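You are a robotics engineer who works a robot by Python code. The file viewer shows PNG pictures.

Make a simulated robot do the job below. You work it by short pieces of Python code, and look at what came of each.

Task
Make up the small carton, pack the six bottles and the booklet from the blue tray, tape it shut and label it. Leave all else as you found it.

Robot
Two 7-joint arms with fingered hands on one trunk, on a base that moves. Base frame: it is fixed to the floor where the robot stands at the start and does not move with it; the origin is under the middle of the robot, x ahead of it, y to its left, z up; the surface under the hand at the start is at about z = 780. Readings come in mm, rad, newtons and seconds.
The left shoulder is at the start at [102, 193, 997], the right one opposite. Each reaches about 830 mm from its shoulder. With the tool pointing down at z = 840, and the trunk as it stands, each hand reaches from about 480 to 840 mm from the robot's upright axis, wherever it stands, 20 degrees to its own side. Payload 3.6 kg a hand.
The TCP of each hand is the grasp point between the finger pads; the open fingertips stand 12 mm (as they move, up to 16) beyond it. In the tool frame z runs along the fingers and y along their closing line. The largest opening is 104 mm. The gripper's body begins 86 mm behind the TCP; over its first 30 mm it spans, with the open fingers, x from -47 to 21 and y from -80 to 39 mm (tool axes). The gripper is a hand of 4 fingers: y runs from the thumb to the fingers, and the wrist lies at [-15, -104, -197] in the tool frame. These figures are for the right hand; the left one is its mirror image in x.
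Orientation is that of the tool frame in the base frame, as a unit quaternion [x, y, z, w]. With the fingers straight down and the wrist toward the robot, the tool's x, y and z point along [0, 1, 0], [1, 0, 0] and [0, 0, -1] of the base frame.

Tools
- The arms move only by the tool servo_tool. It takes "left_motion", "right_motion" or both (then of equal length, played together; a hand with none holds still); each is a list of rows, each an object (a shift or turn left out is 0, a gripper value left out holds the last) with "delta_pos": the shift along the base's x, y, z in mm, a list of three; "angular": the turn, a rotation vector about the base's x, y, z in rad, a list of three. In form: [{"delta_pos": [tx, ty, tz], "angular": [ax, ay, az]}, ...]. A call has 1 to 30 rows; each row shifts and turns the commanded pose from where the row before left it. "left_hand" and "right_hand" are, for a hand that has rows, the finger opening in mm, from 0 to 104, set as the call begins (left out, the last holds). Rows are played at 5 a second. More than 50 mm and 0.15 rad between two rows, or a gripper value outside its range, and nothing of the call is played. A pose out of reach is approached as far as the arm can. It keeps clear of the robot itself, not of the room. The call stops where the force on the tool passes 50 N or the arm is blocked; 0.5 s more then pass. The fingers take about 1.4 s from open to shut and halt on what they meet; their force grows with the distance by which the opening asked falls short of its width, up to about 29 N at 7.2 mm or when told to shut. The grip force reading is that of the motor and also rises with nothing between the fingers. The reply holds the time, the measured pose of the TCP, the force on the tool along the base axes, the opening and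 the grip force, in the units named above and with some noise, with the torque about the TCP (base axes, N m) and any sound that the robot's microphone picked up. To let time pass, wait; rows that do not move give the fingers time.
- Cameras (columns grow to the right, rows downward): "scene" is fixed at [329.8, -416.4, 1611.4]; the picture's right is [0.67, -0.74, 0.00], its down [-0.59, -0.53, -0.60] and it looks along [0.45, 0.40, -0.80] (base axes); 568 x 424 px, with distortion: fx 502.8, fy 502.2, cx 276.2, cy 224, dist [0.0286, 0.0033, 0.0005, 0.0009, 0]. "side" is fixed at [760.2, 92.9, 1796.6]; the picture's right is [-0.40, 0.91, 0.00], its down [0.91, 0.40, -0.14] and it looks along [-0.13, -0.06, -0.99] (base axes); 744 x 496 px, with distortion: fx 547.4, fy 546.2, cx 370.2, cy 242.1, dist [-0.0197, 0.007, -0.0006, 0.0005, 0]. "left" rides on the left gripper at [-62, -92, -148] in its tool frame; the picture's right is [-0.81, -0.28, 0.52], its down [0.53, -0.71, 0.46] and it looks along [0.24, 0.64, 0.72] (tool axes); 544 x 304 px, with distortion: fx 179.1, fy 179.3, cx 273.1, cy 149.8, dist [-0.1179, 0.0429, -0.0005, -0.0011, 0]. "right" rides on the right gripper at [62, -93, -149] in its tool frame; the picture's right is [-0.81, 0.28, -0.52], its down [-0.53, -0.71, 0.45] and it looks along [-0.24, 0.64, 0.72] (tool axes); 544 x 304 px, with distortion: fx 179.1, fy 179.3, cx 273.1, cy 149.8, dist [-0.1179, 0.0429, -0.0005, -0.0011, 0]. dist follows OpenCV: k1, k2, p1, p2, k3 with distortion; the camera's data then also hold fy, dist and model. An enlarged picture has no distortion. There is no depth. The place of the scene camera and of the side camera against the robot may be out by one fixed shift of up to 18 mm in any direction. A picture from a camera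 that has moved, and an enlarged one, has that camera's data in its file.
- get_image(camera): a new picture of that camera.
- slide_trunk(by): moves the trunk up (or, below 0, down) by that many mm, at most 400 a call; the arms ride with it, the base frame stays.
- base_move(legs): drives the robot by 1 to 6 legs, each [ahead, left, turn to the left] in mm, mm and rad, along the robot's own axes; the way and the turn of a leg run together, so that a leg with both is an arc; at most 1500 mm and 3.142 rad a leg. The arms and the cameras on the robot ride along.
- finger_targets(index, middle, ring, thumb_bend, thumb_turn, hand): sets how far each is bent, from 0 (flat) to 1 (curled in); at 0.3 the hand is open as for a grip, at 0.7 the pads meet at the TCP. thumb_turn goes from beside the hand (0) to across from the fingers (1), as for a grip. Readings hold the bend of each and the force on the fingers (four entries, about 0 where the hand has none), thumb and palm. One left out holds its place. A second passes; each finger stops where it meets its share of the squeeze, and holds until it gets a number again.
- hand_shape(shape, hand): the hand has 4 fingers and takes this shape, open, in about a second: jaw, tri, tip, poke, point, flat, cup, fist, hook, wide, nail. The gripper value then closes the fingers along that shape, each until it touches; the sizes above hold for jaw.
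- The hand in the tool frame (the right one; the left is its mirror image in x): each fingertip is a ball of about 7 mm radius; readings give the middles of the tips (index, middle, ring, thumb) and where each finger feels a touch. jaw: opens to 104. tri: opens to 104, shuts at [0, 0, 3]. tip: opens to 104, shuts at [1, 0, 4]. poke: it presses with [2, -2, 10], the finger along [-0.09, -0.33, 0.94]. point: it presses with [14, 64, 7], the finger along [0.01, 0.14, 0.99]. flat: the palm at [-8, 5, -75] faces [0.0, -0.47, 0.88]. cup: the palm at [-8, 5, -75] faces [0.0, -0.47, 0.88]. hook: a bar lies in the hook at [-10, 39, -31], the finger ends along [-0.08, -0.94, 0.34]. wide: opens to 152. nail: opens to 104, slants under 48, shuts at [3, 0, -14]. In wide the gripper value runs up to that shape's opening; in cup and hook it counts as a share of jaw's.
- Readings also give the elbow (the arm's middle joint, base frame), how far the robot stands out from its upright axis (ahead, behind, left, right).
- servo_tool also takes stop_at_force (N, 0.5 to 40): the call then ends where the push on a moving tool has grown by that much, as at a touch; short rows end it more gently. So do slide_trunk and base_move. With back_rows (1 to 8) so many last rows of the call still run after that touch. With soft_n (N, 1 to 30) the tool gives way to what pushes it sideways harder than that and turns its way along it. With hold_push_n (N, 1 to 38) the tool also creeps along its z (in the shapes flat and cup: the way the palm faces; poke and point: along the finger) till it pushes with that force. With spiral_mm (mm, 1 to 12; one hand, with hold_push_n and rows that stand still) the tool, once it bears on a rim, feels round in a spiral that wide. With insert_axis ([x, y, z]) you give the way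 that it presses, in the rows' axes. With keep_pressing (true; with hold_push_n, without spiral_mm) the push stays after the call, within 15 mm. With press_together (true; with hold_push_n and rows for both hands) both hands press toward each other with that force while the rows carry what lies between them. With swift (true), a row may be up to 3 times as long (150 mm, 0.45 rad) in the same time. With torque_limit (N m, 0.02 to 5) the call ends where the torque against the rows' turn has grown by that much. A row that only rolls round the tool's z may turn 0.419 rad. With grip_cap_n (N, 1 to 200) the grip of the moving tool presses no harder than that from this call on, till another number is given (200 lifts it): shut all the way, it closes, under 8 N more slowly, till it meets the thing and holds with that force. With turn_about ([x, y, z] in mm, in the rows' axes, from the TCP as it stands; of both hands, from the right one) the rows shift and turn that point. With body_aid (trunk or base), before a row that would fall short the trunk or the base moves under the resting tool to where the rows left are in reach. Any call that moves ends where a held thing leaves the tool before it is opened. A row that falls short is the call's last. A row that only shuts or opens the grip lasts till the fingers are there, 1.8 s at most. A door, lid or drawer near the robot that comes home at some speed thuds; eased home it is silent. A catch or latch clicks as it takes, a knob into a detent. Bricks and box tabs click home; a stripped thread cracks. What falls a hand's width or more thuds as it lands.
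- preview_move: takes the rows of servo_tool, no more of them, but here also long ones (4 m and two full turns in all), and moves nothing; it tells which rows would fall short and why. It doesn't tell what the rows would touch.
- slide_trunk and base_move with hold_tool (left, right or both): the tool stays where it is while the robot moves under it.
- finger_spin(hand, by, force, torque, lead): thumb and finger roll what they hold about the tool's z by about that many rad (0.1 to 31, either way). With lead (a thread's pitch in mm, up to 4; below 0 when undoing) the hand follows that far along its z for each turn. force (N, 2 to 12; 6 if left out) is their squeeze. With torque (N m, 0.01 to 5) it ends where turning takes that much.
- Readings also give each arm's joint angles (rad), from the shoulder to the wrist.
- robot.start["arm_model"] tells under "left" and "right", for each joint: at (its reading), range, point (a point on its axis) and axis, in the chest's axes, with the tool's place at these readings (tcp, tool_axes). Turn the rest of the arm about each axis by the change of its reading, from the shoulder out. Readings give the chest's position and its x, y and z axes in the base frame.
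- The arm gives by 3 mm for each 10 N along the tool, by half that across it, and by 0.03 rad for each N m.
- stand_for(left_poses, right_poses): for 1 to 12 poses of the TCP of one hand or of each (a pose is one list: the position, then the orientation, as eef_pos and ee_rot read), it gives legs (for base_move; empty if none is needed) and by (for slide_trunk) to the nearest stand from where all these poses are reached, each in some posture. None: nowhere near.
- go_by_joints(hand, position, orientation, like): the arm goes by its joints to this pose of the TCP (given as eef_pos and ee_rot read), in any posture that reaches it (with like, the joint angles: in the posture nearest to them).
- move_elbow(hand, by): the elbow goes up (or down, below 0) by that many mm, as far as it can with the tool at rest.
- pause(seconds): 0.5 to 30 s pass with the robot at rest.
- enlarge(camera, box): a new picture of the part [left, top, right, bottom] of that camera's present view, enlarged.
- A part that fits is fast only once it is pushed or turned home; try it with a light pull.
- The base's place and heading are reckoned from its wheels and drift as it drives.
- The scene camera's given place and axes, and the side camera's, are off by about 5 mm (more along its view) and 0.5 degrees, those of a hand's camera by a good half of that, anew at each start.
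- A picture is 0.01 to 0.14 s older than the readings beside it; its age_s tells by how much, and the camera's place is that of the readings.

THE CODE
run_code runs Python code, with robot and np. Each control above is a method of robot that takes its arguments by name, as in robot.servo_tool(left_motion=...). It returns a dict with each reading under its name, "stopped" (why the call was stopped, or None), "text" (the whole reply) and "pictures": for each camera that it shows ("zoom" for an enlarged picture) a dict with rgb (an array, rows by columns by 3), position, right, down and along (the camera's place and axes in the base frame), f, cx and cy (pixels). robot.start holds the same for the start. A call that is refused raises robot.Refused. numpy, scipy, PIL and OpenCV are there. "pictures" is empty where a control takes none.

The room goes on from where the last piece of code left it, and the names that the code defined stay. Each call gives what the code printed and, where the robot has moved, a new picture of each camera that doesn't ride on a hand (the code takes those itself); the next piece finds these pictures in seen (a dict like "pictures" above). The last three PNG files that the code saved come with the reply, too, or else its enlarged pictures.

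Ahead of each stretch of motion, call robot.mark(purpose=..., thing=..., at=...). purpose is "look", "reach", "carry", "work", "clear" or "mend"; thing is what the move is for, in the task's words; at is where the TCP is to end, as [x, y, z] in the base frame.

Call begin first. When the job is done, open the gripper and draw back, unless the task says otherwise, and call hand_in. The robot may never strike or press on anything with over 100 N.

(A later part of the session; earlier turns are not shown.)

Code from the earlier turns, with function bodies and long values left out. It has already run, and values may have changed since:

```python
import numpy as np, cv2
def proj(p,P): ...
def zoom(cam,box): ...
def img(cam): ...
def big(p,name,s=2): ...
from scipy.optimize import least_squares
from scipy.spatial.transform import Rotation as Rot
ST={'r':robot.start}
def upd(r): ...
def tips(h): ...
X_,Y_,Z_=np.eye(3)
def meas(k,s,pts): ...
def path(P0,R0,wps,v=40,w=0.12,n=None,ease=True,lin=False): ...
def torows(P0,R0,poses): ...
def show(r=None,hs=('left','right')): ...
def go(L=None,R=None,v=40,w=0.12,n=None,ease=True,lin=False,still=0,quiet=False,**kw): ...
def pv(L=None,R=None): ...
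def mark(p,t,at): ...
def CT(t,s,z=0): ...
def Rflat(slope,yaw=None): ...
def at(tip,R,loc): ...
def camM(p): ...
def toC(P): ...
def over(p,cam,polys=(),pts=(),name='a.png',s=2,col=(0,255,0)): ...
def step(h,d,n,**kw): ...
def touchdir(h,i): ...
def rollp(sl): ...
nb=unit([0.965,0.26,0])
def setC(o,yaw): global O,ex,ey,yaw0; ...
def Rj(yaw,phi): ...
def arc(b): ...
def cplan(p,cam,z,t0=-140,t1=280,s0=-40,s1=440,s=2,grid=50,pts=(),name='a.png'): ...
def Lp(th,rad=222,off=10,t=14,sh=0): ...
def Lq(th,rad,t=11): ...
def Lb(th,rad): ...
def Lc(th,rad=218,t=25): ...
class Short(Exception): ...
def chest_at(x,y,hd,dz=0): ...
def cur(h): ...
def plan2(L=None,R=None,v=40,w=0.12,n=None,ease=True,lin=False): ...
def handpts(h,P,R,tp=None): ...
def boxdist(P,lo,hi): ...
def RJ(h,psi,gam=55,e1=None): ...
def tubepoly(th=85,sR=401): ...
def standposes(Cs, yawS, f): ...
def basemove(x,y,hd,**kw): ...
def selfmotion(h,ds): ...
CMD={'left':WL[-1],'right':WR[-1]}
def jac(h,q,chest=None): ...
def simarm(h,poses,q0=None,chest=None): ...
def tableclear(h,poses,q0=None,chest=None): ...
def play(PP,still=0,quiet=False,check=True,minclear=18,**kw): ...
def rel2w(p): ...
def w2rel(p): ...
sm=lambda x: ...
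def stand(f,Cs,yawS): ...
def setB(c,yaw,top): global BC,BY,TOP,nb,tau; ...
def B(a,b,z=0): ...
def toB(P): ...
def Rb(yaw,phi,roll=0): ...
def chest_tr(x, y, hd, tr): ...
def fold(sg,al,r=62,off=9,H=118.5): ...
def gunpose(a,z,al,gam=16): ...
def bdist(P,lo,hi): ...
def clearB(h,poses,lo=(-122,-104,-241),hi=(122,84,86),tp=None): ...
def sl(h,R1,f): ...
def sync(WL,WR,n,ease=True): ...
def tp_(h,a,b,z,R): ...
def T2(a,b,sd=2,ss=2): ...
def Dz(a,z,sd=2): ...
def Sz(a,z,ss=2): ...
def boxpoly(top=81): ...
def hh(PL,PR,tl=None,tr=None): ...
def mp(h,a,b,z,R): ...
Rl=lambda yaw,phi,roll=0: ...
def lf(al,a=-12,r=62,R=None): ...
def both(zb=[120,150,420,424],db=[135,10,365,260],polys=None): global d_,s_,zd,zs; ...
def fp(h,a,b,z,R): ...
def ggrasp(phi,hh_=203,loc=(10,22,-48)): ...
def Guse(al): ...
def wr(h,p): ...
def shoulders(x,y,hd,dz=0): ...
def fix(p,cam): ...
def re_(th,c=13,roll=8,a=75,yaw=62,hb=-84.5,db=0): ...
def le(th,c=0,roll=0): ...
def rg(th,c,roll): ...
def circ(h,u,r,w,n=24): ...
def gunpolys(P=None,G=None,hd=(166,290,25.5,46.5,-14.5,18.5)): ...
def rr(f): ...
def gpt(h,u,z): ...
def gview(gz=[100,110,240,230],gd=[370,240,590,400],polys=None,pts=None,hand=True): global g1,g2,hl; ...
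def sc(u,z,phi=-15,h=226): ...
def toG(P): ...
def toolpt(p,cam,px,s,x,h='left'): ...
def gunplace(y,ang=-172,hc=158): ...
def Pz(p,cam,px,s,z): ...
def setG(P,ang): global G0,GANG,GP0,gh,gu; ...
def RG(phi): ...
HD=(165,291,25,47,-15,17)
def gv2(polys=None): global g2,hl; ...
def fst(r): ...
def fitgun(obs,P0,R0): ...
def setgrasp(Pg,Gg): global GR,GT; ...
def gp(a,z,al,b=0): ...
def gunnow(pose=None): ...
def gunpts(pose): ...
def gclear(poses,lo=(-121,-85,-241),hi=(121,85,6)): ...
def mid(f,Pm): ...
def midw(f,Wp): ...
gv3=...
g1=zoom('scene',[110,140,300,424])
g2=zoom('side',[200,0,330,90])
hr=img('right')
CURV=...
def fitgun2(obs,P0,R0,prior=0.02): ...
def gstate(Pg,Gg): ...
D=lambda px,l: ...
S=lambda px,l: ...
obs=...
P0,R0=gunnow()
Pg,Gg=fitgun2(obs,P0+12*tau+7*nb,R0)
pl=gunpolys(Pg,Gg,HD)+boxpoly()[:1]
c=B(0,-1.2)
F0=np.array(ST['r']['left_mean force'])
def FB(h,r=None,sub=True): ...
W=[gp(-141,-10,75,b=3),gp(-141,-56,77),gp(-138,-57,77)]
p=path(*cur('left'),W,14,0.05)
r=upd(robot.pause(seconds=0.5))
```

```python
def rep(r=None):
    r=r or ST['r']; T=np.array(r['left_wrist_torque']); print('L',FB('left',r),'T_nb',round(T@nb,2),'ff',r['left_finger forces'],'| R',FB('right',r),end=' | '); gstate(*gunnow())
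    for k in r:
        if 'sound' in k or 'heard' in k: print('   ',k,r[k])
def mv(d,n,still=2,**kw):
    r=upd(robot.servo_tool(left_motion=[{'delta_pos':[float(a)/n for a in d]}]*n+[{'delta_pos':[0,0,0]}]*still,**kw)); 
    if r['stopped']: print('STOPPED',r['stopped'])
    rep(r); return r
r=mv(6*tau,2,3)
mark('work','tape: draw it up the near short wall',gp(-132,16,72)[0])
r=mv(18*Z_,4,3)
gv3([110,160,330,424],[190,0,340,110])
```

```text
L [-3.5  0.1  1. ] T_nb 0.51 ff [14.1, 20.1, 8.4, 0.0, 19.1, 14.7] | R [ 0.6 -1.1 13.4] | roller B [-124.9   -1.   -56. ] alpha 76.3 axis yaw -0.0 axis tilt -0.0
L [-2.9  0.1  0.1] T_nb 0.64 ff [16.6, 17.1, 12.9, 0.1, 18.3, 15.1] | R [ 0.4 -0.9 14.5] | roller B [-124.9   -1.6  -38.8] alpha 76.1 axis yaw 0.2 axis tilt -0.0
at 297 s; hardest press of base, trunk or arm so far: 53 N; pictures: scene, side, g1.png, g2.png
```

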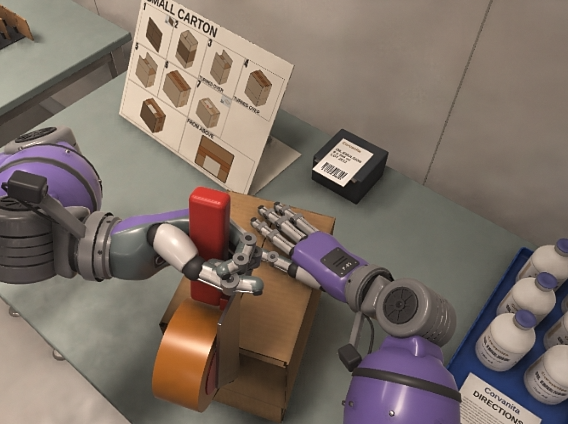

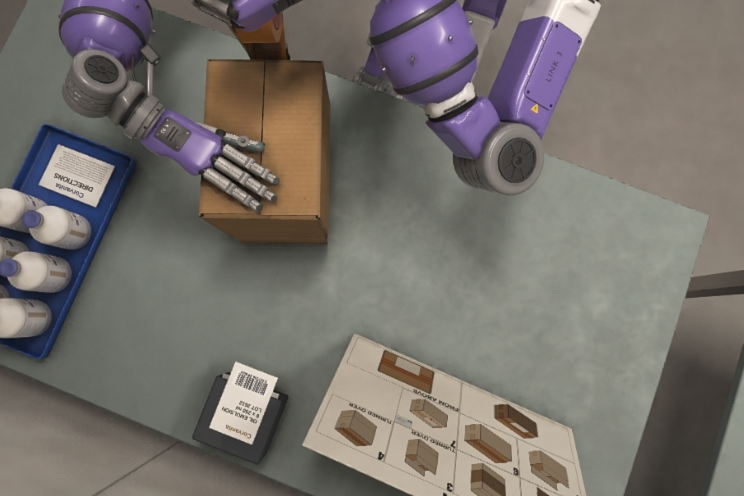

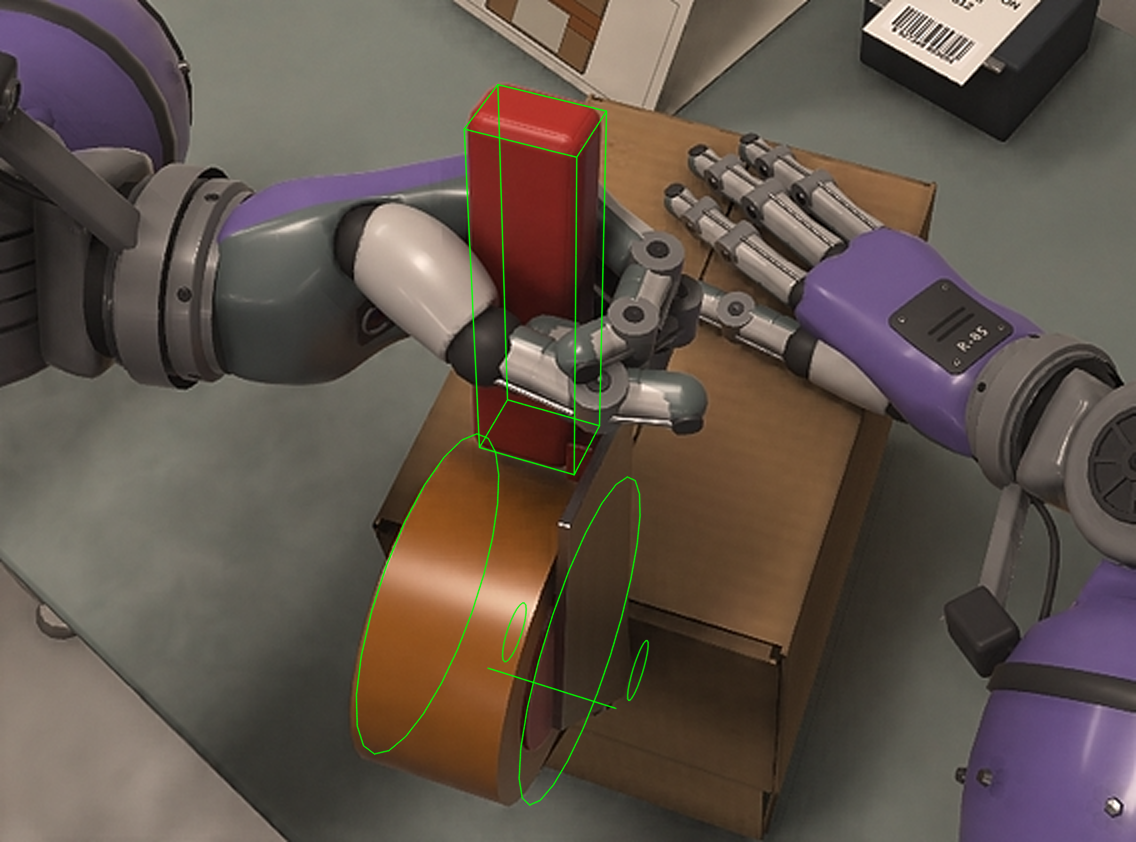

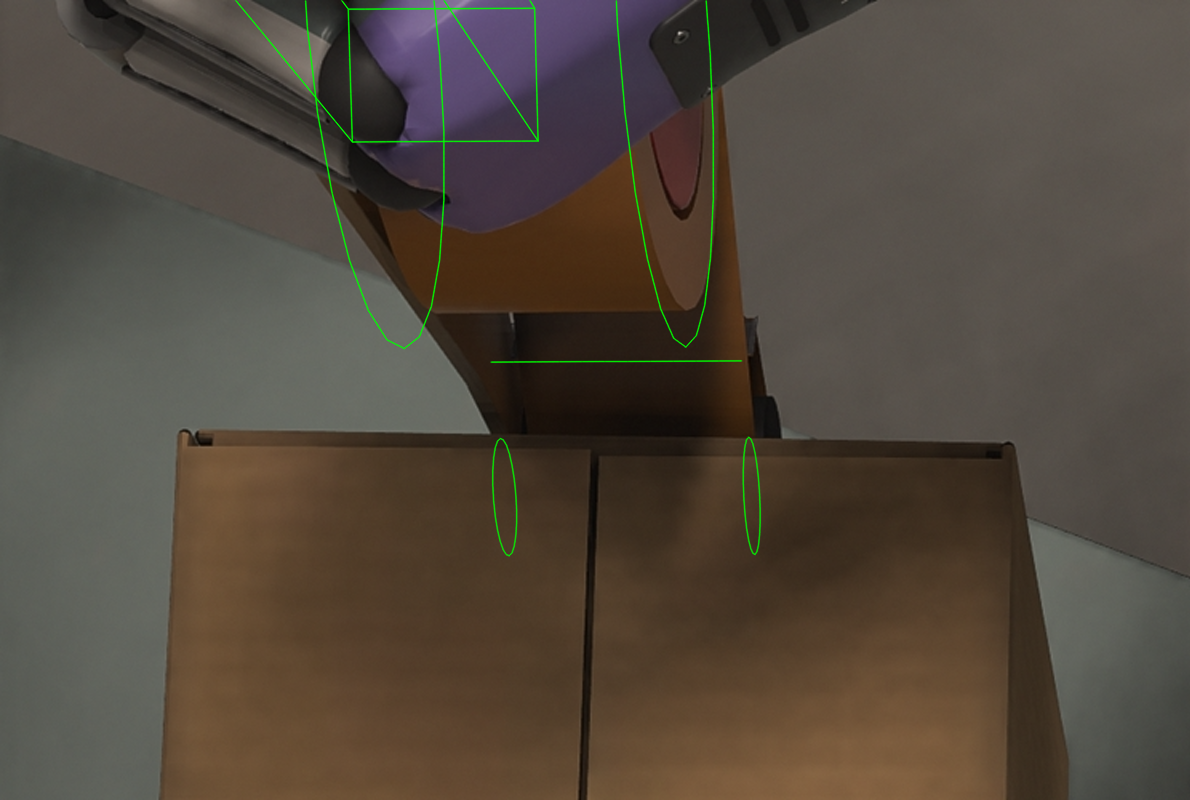

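```python
print(ST['r']['text'][-700:])
g1=zoom('scene',[195,340,265,410]); 
im=np.clip(g1['rgb'].astype(float)*2.0,0,255).astype(np.uint8); g1b=dict(g1); g1b['rgb']=im
over(g1b,'scene',[],[B(-120,-26,-57),B(-120,-26,-39),B(-120,-26,0)],name='g1.png',s=2)
g2=zoom('side',[245,20,305,70]); g2b=dict(g2); g2b['rgb']=np.clip(g2['rgb'].astype(float)*1.8,0,255).astype(np.uint8); big(g2b,'g2.png',1.4)
big(img('left'),'hl.png',2)
```

```text
0.0, 0.3, 0.1]
right_fingertips: [[12.5, 96.3, -24.7], [-11.0, 105.4, -20.6], [-32.8, 98.4, -24.8], [41.4, 56.6, -47.4]]
right_touch: [[11.7, 94.8, -20.2], [-10.9, 103.5, -14.9], [-32.4, 95.8, -18.7], -]
right_joint angles: [1.395, 0.888, -0.688, 1.613, 2.037, -1.208, -0.991]
right_elbow: [368.5, -473.5, 1027.1]
left joints allow a turn about the tool's z of: [1.396, -1.047]
trunk travel left (down, up): [-379.0, 158.0]
robot x, y, heading: [122.8, -45.3, 0.0]
stands out: [574.0, 265.0, 285.0, 500.0]
chest position: [176.6, -50.0, 1155.5]
chest axes: [[0.8684, -0.0032, -0.4959], [0.0038, 1.0, 0.0003], [0.4959, -0.0021, 0.8684]]
hardest press of base, trunk or arm so far: 53 N
stops so far: 3
at 297 s; hardest press of base, trunk or arm so far: 53 N; pictures: g1.png, g2.png, hl.png
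```

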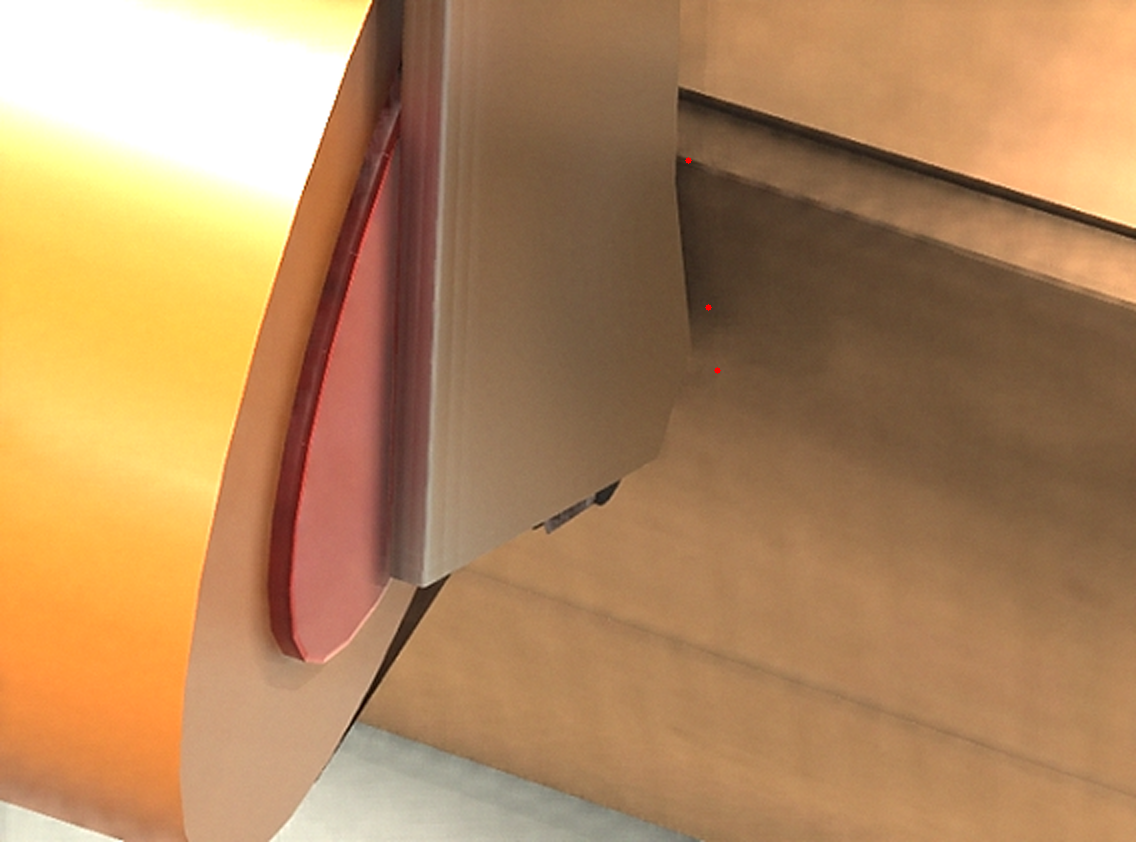

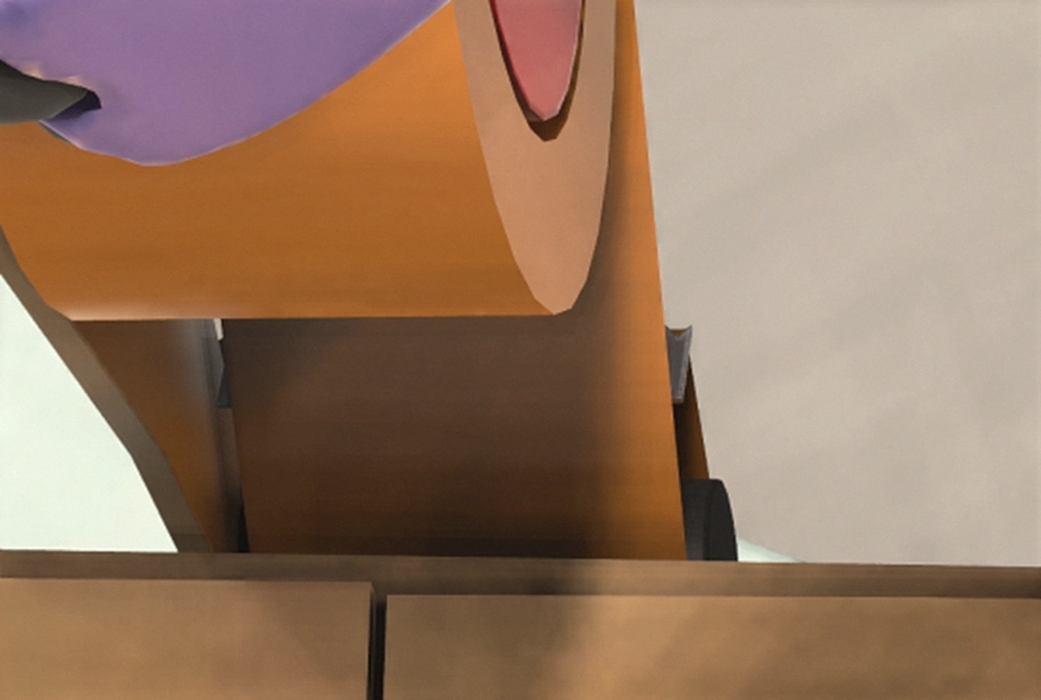

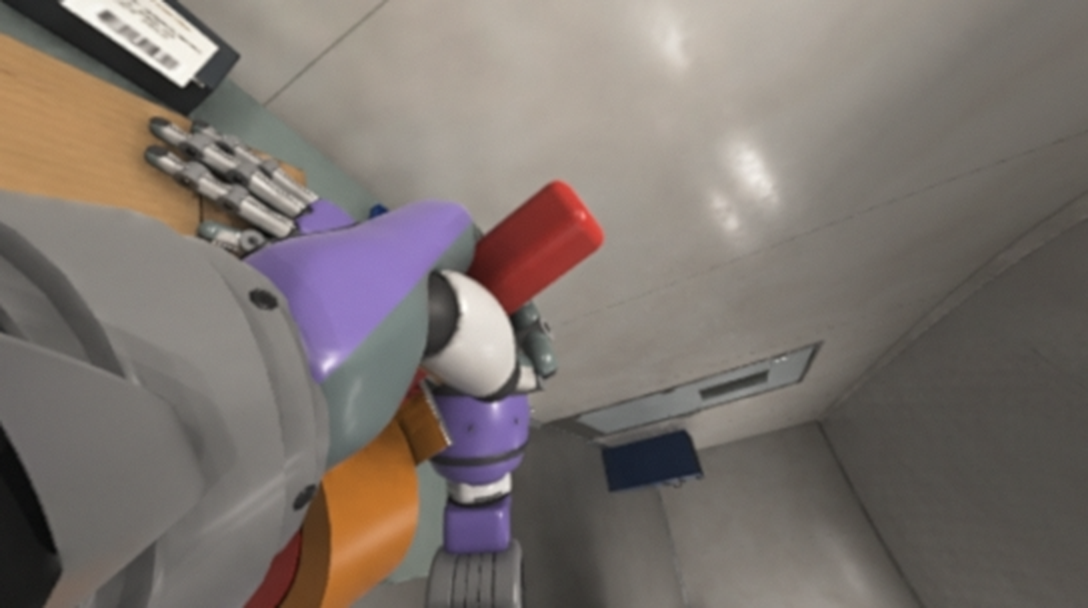

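```python
r=mv(34*Z_+1*tau-2*nb,7,3,stop_at_force=2.0)
def bright(p,k): q=dict(p); q['rgb']=np.clip(p['rgb'].astype(float)*k,0,255).astype(np.uint8); return q
g1=zoom('scene',[185,330,265,410]); over(bright(g1,1.8),'scene',[],[B(-120,-26,-57),B(-120,-26,-39),B(-120,-26,0)],name='g1.png',s=1.6)
g2=zoom('side',[240,10,310,70]); big(bright(g2,1.5),'g2.png',1.4)
```

```text
L [-3.1  0.2 -0.3] T_nb 0.67 ff [17.0, 17.3, 12.8, 0.0, 18.0, 15.2] | R [ 0.8 -0.7 14.5] | roller B [-124.9   -3.8   -3.5] alpha 76.1 axis yaw 0.2 axis tilt -0.0
at 299 s; hardest press of base, trunk or arm so far: 53 N; pictures: scene, side, g1.png, g2.png
```

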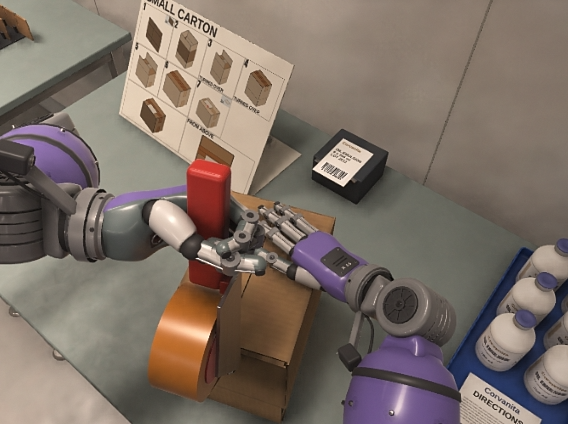

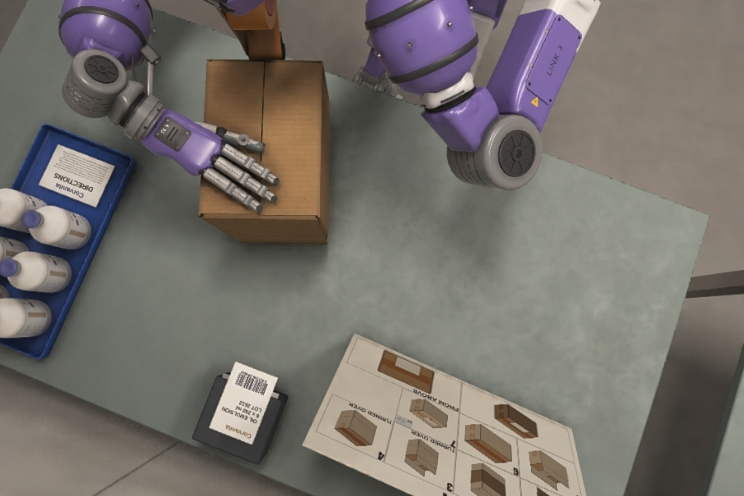

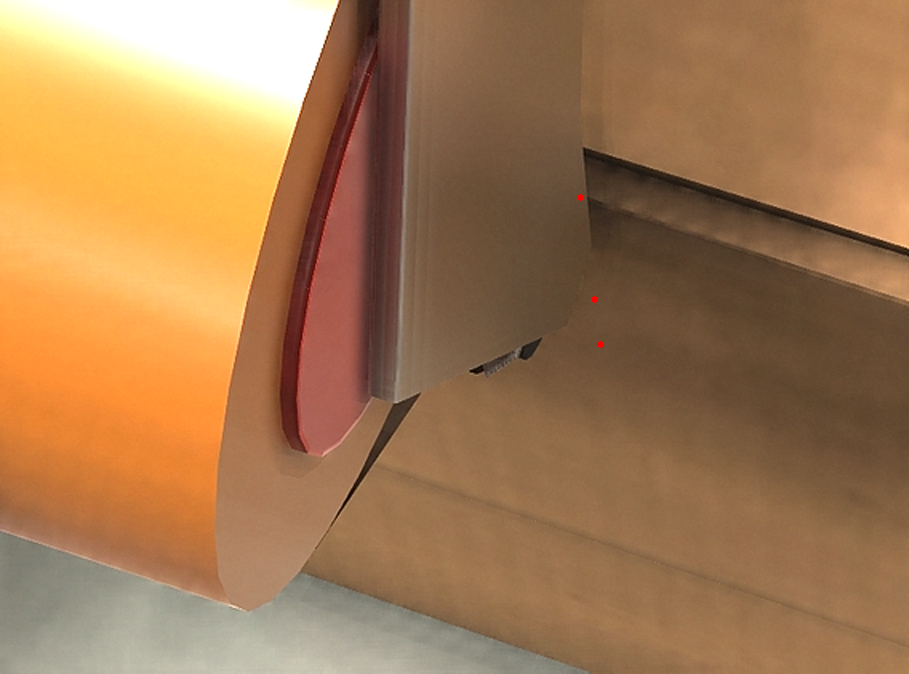

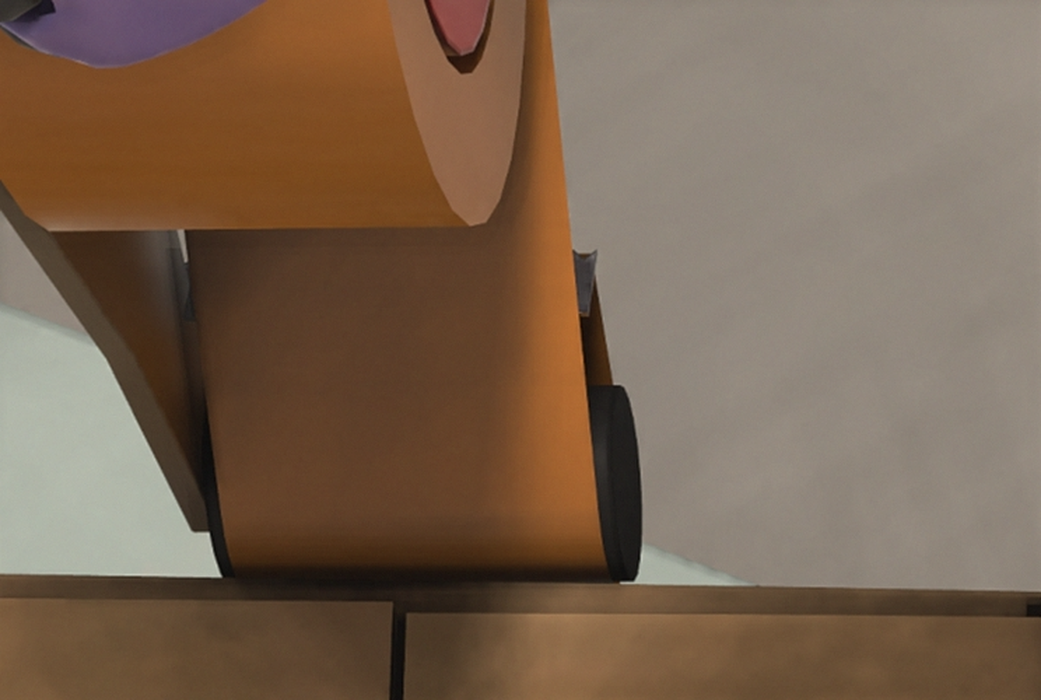

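```python
mark('mend','tape: stick the end to the near short wall with more force',gp(-120,-57,77)[0])
r=mv(-52*Z_-1*nb,6,0)
r=mv(9*tau,3,4)
def tabview():
    global g1,g2
    g2=zoom('side',[240,10,310,70]); big(bright(g2,1.5),'g2.png',1.2)
    g1=zoom('scene',[130,200,300,424]); big(bright(g1,1.2),'g1.png',1.6)
tabview()
```

```text
L [-4.4  1.2  2.2] T_nb 0.68 ff [16.4, 18.8, 13.5, 0.0, 17.5, 15.9] | R [ 1.2 -0.1 13.7] | roller B [-124.3   -4.8  -55.6] alpha 76.1 axis yaw 0.1 axis tilt 0.1
L [-6.  -0.2  1.6] T_nb 1.0 ff [18.5, 22.2, 14.8, 0.0, 17.2, 17.8] | R [ 1.9 -0.5 14.8] | roller B [-120.    -7.   -56.2] alpha 75.4 axis yaw -0.0 axis tilt 0.1
at 303 s; hardest press of base, trunk or arm so far: 53 N; pictures: scene, side, g2.png, g1.png
```

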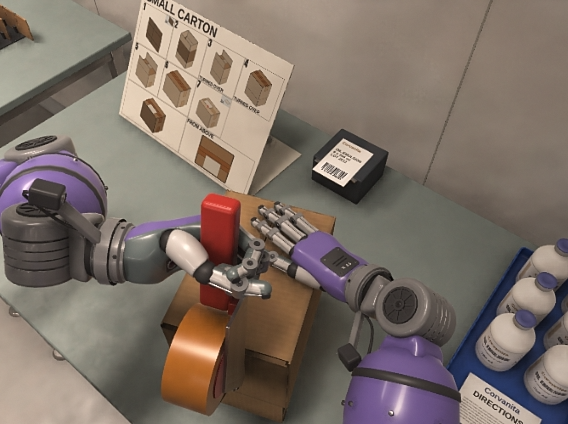

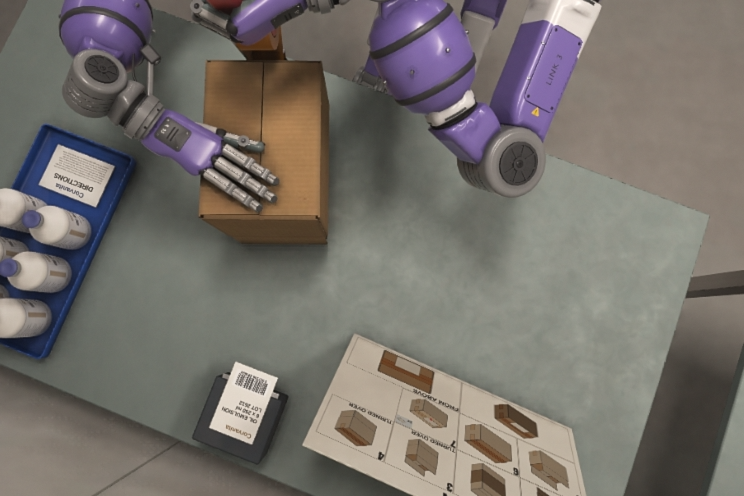

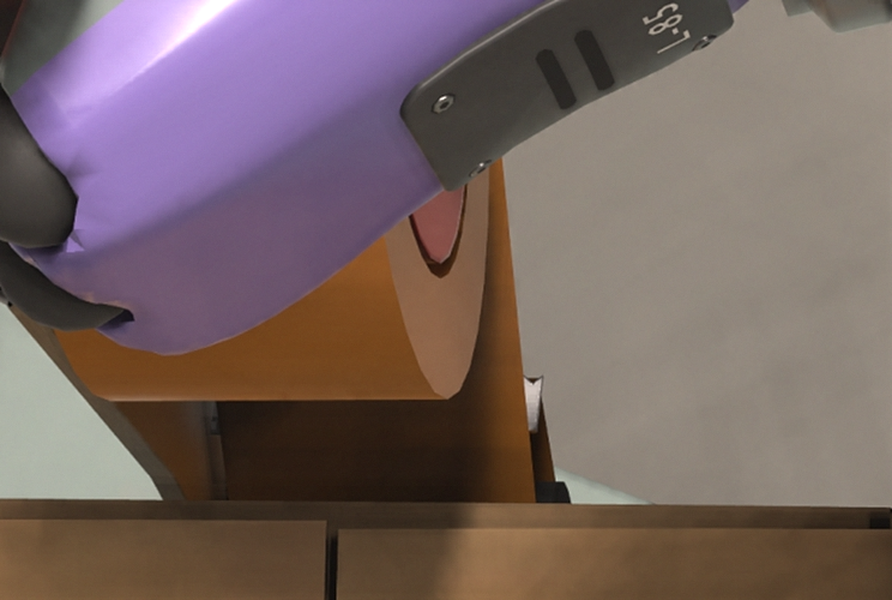

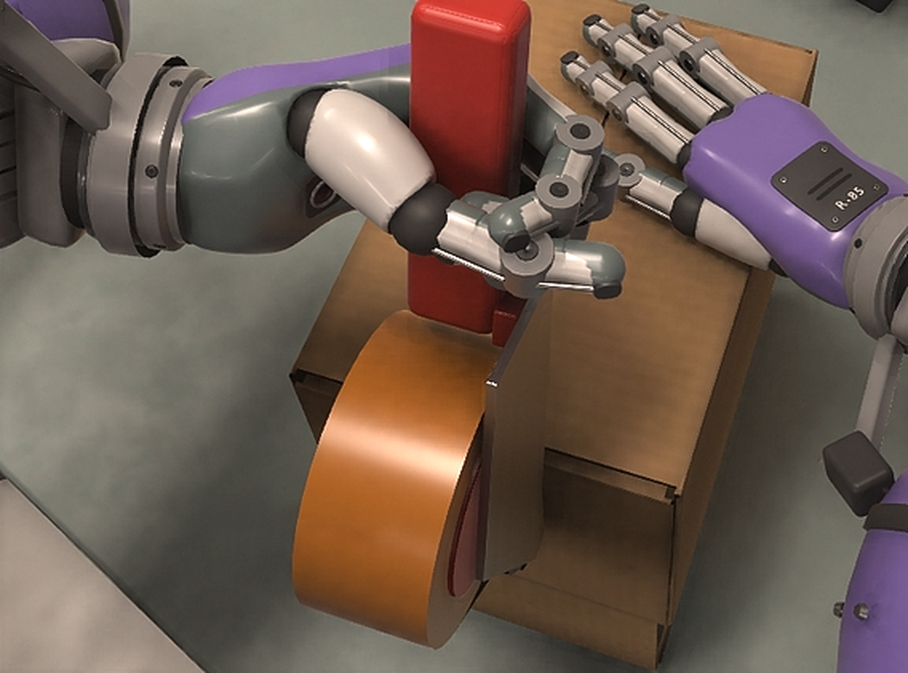

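```python
CMD.pop('left',None)
for al in(82,86,90,94):
    t=robot.preview_move(left_motion=torows(*cur('left'),path(*cur('left'),[gp(-121,-54,al,b=-4)],10,0.05)))['text']; print(al,wr('left',gp(-121,-54,al,b=-4)).round(),t[:160].replace('\n',' '))
```

```text
82 [ 368.  -77. 1203.] every row is in reach left fingertips at the last pose, as now bent (base frame): [[458.0, -247.0, 1219.0], [463.0, -228.0, 1202.0], [458.0, -223.0, 1188.0], [4
86 [ 353.  -84. 1199.] every row is in reach left fingertips at the last pose, as now bent (base frame): [[442.0, -254.0, 1216.0], [448.0, -234.0, 1200.0], [444.0, -229.0, 1185.0], [4
90 [ 338.  -90. 1194.] every row is in reach left fingertips at the last pose, as now bent (base frame): [[426.0, -262.0, 1212.0], [433.0, -241.0, 1197.0], [430.0, -235.0, 1182.0], [4
94 [ 324.  -97. 1188.] every row is in reach left fingertips at the last pose, as now bent (base frame): [[411.0, -269.0, 1206.0], [419.0, -248.0, 1193.0], [416.0, -242.0, 1178.0], [4
at 303 s; hardest press of base, trunk or arm so far: 53 N; pictures: scene, side
```

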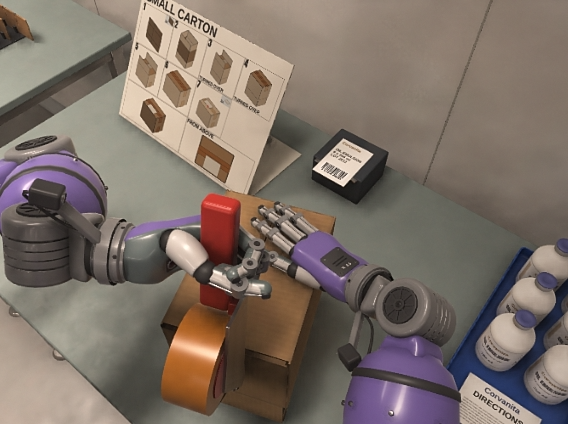

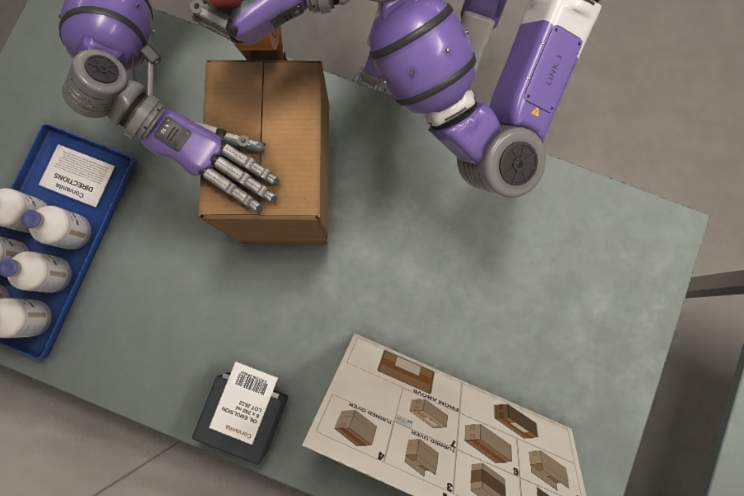

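```python
CMD['left']=gp(-110.4,-55.2,77,b=-5.5)
def gm(ws,v=10,w=0.05,still=3,**kw):
    p=path(*cur('left'),[gp(*x) for x in ws],v,w,lin=True); r=play({'left':p},still=still,quiet=True,**kw)
    if r['stopped']: print('STOPPED',r['stopped'])
    else: CMD['left']=p[-1]
    rep(r); return r
r=gm([(-110,-57,92,-5)]); tabview()
```

```text
L [-3.4 -0.1  0.3] T_nb 0.77 ff [19.4, 19.6, 13.2, 0.0, 17.3, 15.7] | R [ 1.6 -0.7 14.7] | roller B [-117.5   -4.6  -59.9] alpha 90.8 axis yaw 0.1 axis tilt 0.1
    heard rip
at 305 s; hardest press of base, trunk or arm so far: 53 N; pictures: scene, side, g2.png, g1.png
```

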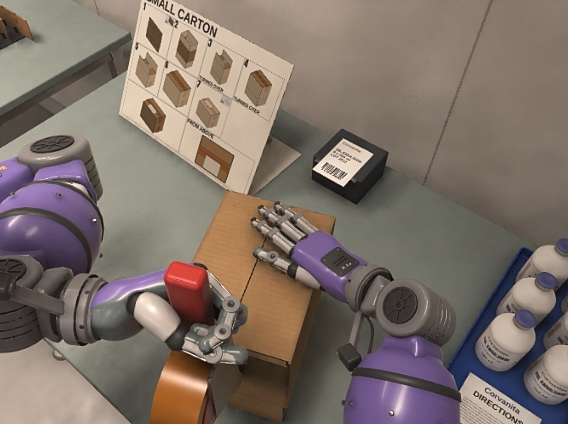

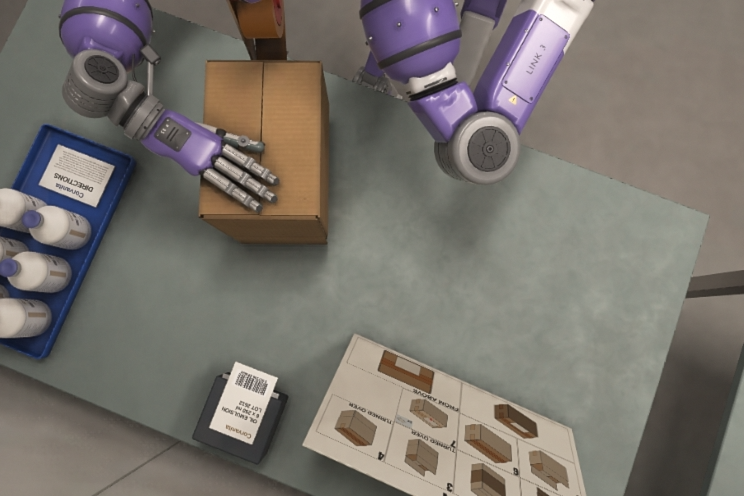

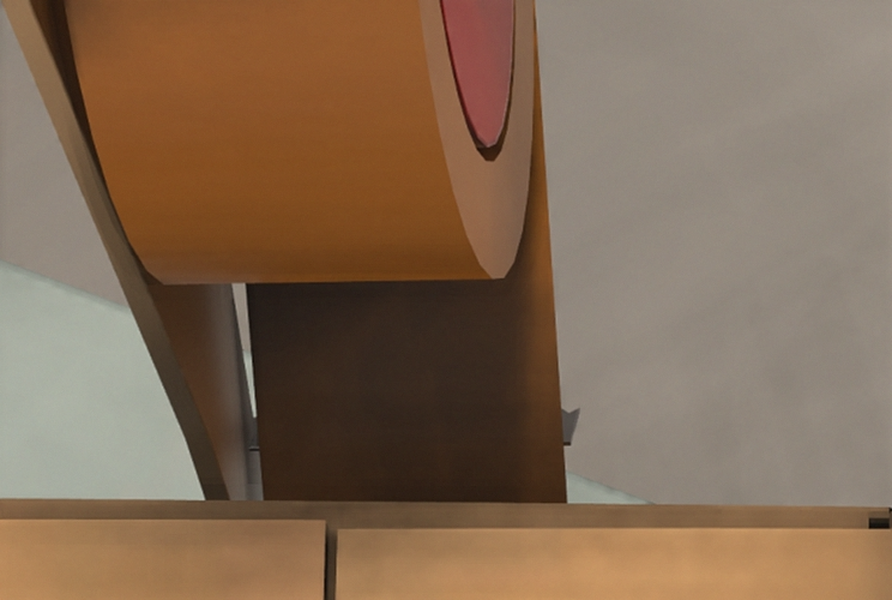

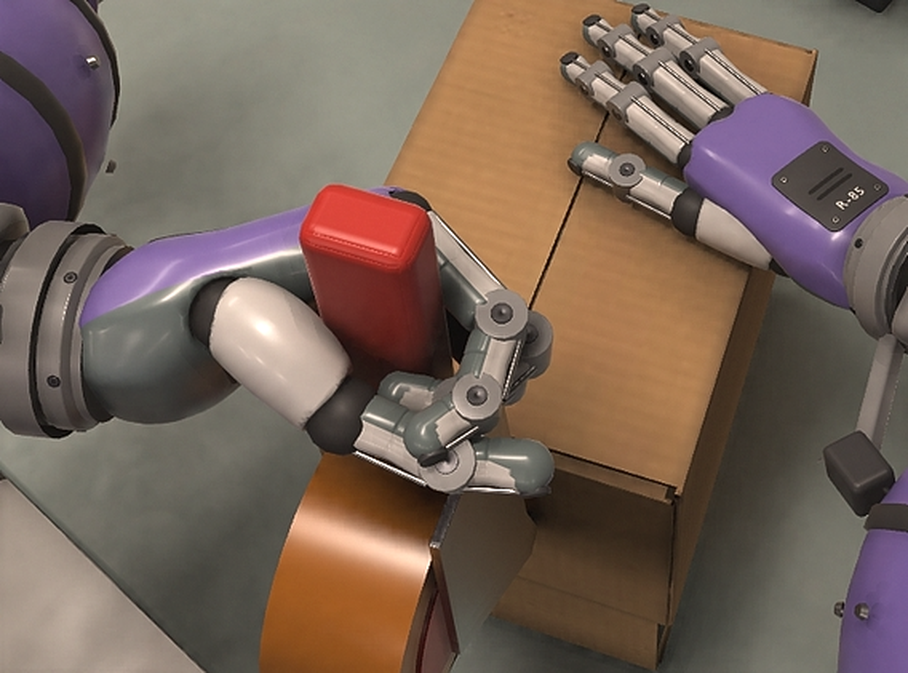

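```python
for al in(80,84,88,92):
    t=robot.preview_move(left_motion=torows(*cur('left'),path(*cur('left'),[gp(-105,-30,min(92,al+4),b=-5),gp(-105,4,al,b=-5)],10,0.05)))['text']; print(al,t[:130].replace('\n',' '))
mark('work','tape: draw it up the near short wall',gp(-120,16,80)[0])
r=gm([(-105,-56,92,-5),(-104,-36,90,-5)],v=5); tabview()
```

```text
80 every row is in reach left fingertips at the last pose, as now bent (base frame): [[479.0, -240.0, 1277.0], [483.0, -221.0, 1260.0
84 every row is in reach left fingertips at the last pose, as now bent (base frame): [[463.0, -247.0, 1275.0], [468.0, -227.0, 1258.0
88 every row is in reach left fingertips at the last pose, as now bent (base frame): [[447.0, -254.0, 1271.0], [453.0, -234.0, 1256.0
92 every row is in reach left fingertips at the last pose, as now bent (base frame): [[431.0, -261.0, 1267.0], [439.0, -241.0, 1252.0
L [-4.2  0.3 -0.3] T_nb 1.05 ff [21.3, 21.2, 15.4, 0.0, 17.0, 17.4] | R [ 1.8 -0.2 14.5] | roller B [-111.9   -4.4  -38.6] alpha 88.6 axis yaw 0.0 axis tilt 0.1
at 307 s; hardest press of base, trunk or arm so far: 53 N; pictures: scene, side, g2.png, g1.png
```

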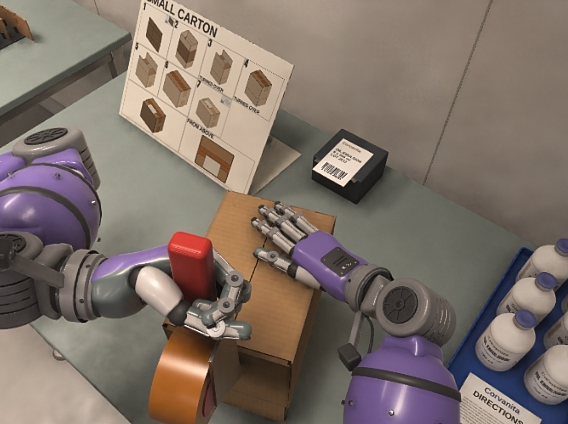

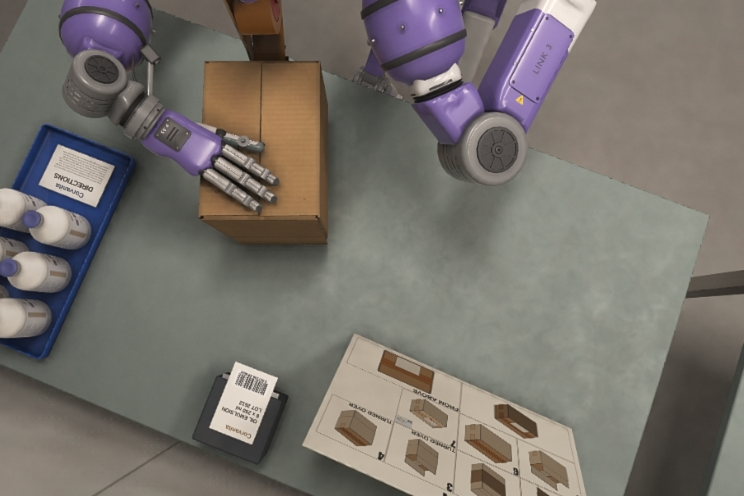

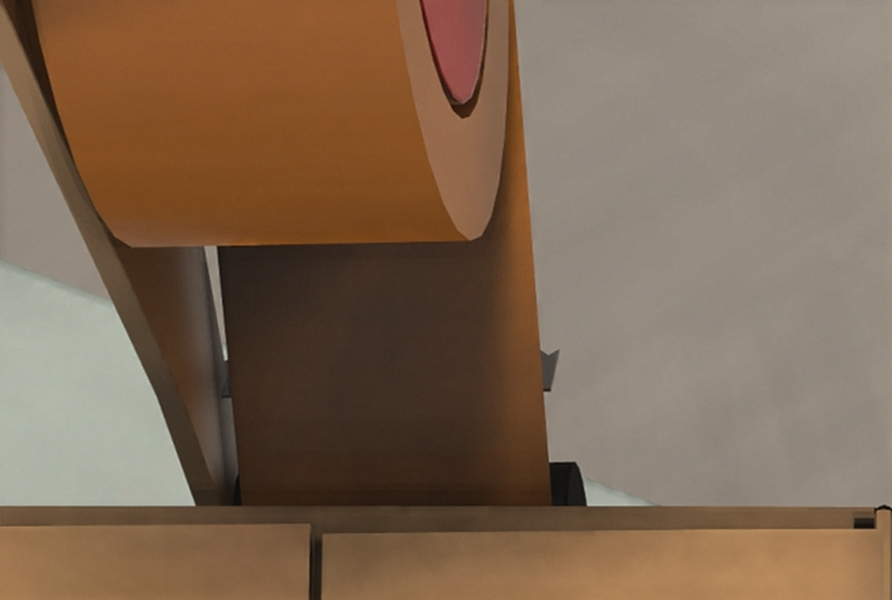

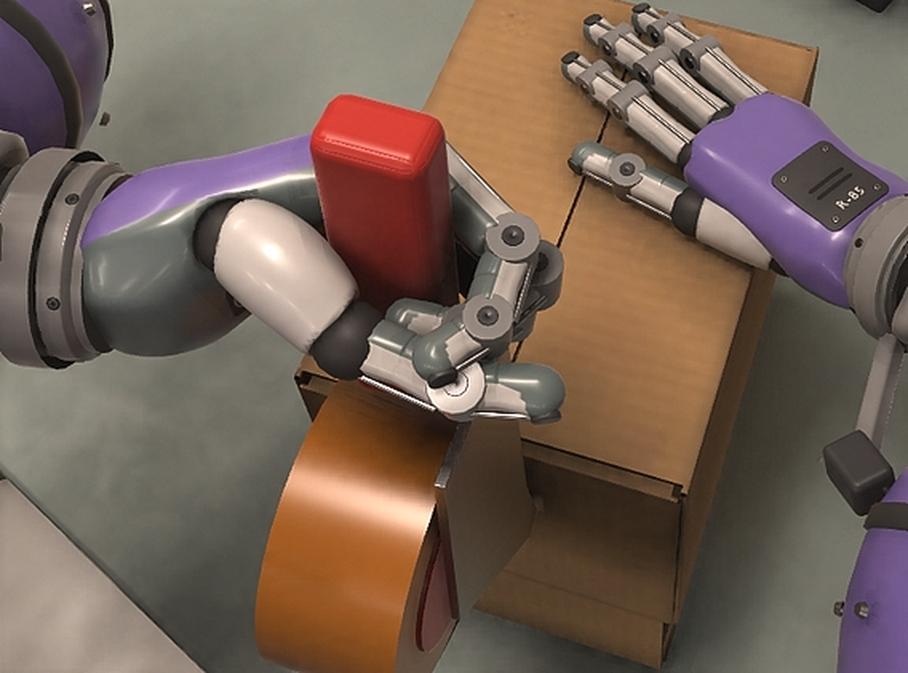

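```python
r=gm([(-104,-4,86,-5)],v=7)
g1=zoom('scene',[110,170,300,424]); g2=zoom('side',[200,0,330,90])
big(bright(g1,1.2),'g1.png',2.2); big(bright(g2,1.4),'g2.png',1.6)
```

```text
L [-4.4 -0.3 -0. ] T_nb 1.05 ff [21.5, 21.0, 15.2, 0.0, 16.9, 17.2] | R [ 2.5 -0.6 14.7] | roller B [-112.5   -4.1   -7.4] alpha 84.5 axis yaw 0.0 axis tilt 0.1
    heard rip
at 310 s; hardest press of base, trunk or arm so far: 53 N; pictures: scene, side, g1.png, g2.png
```

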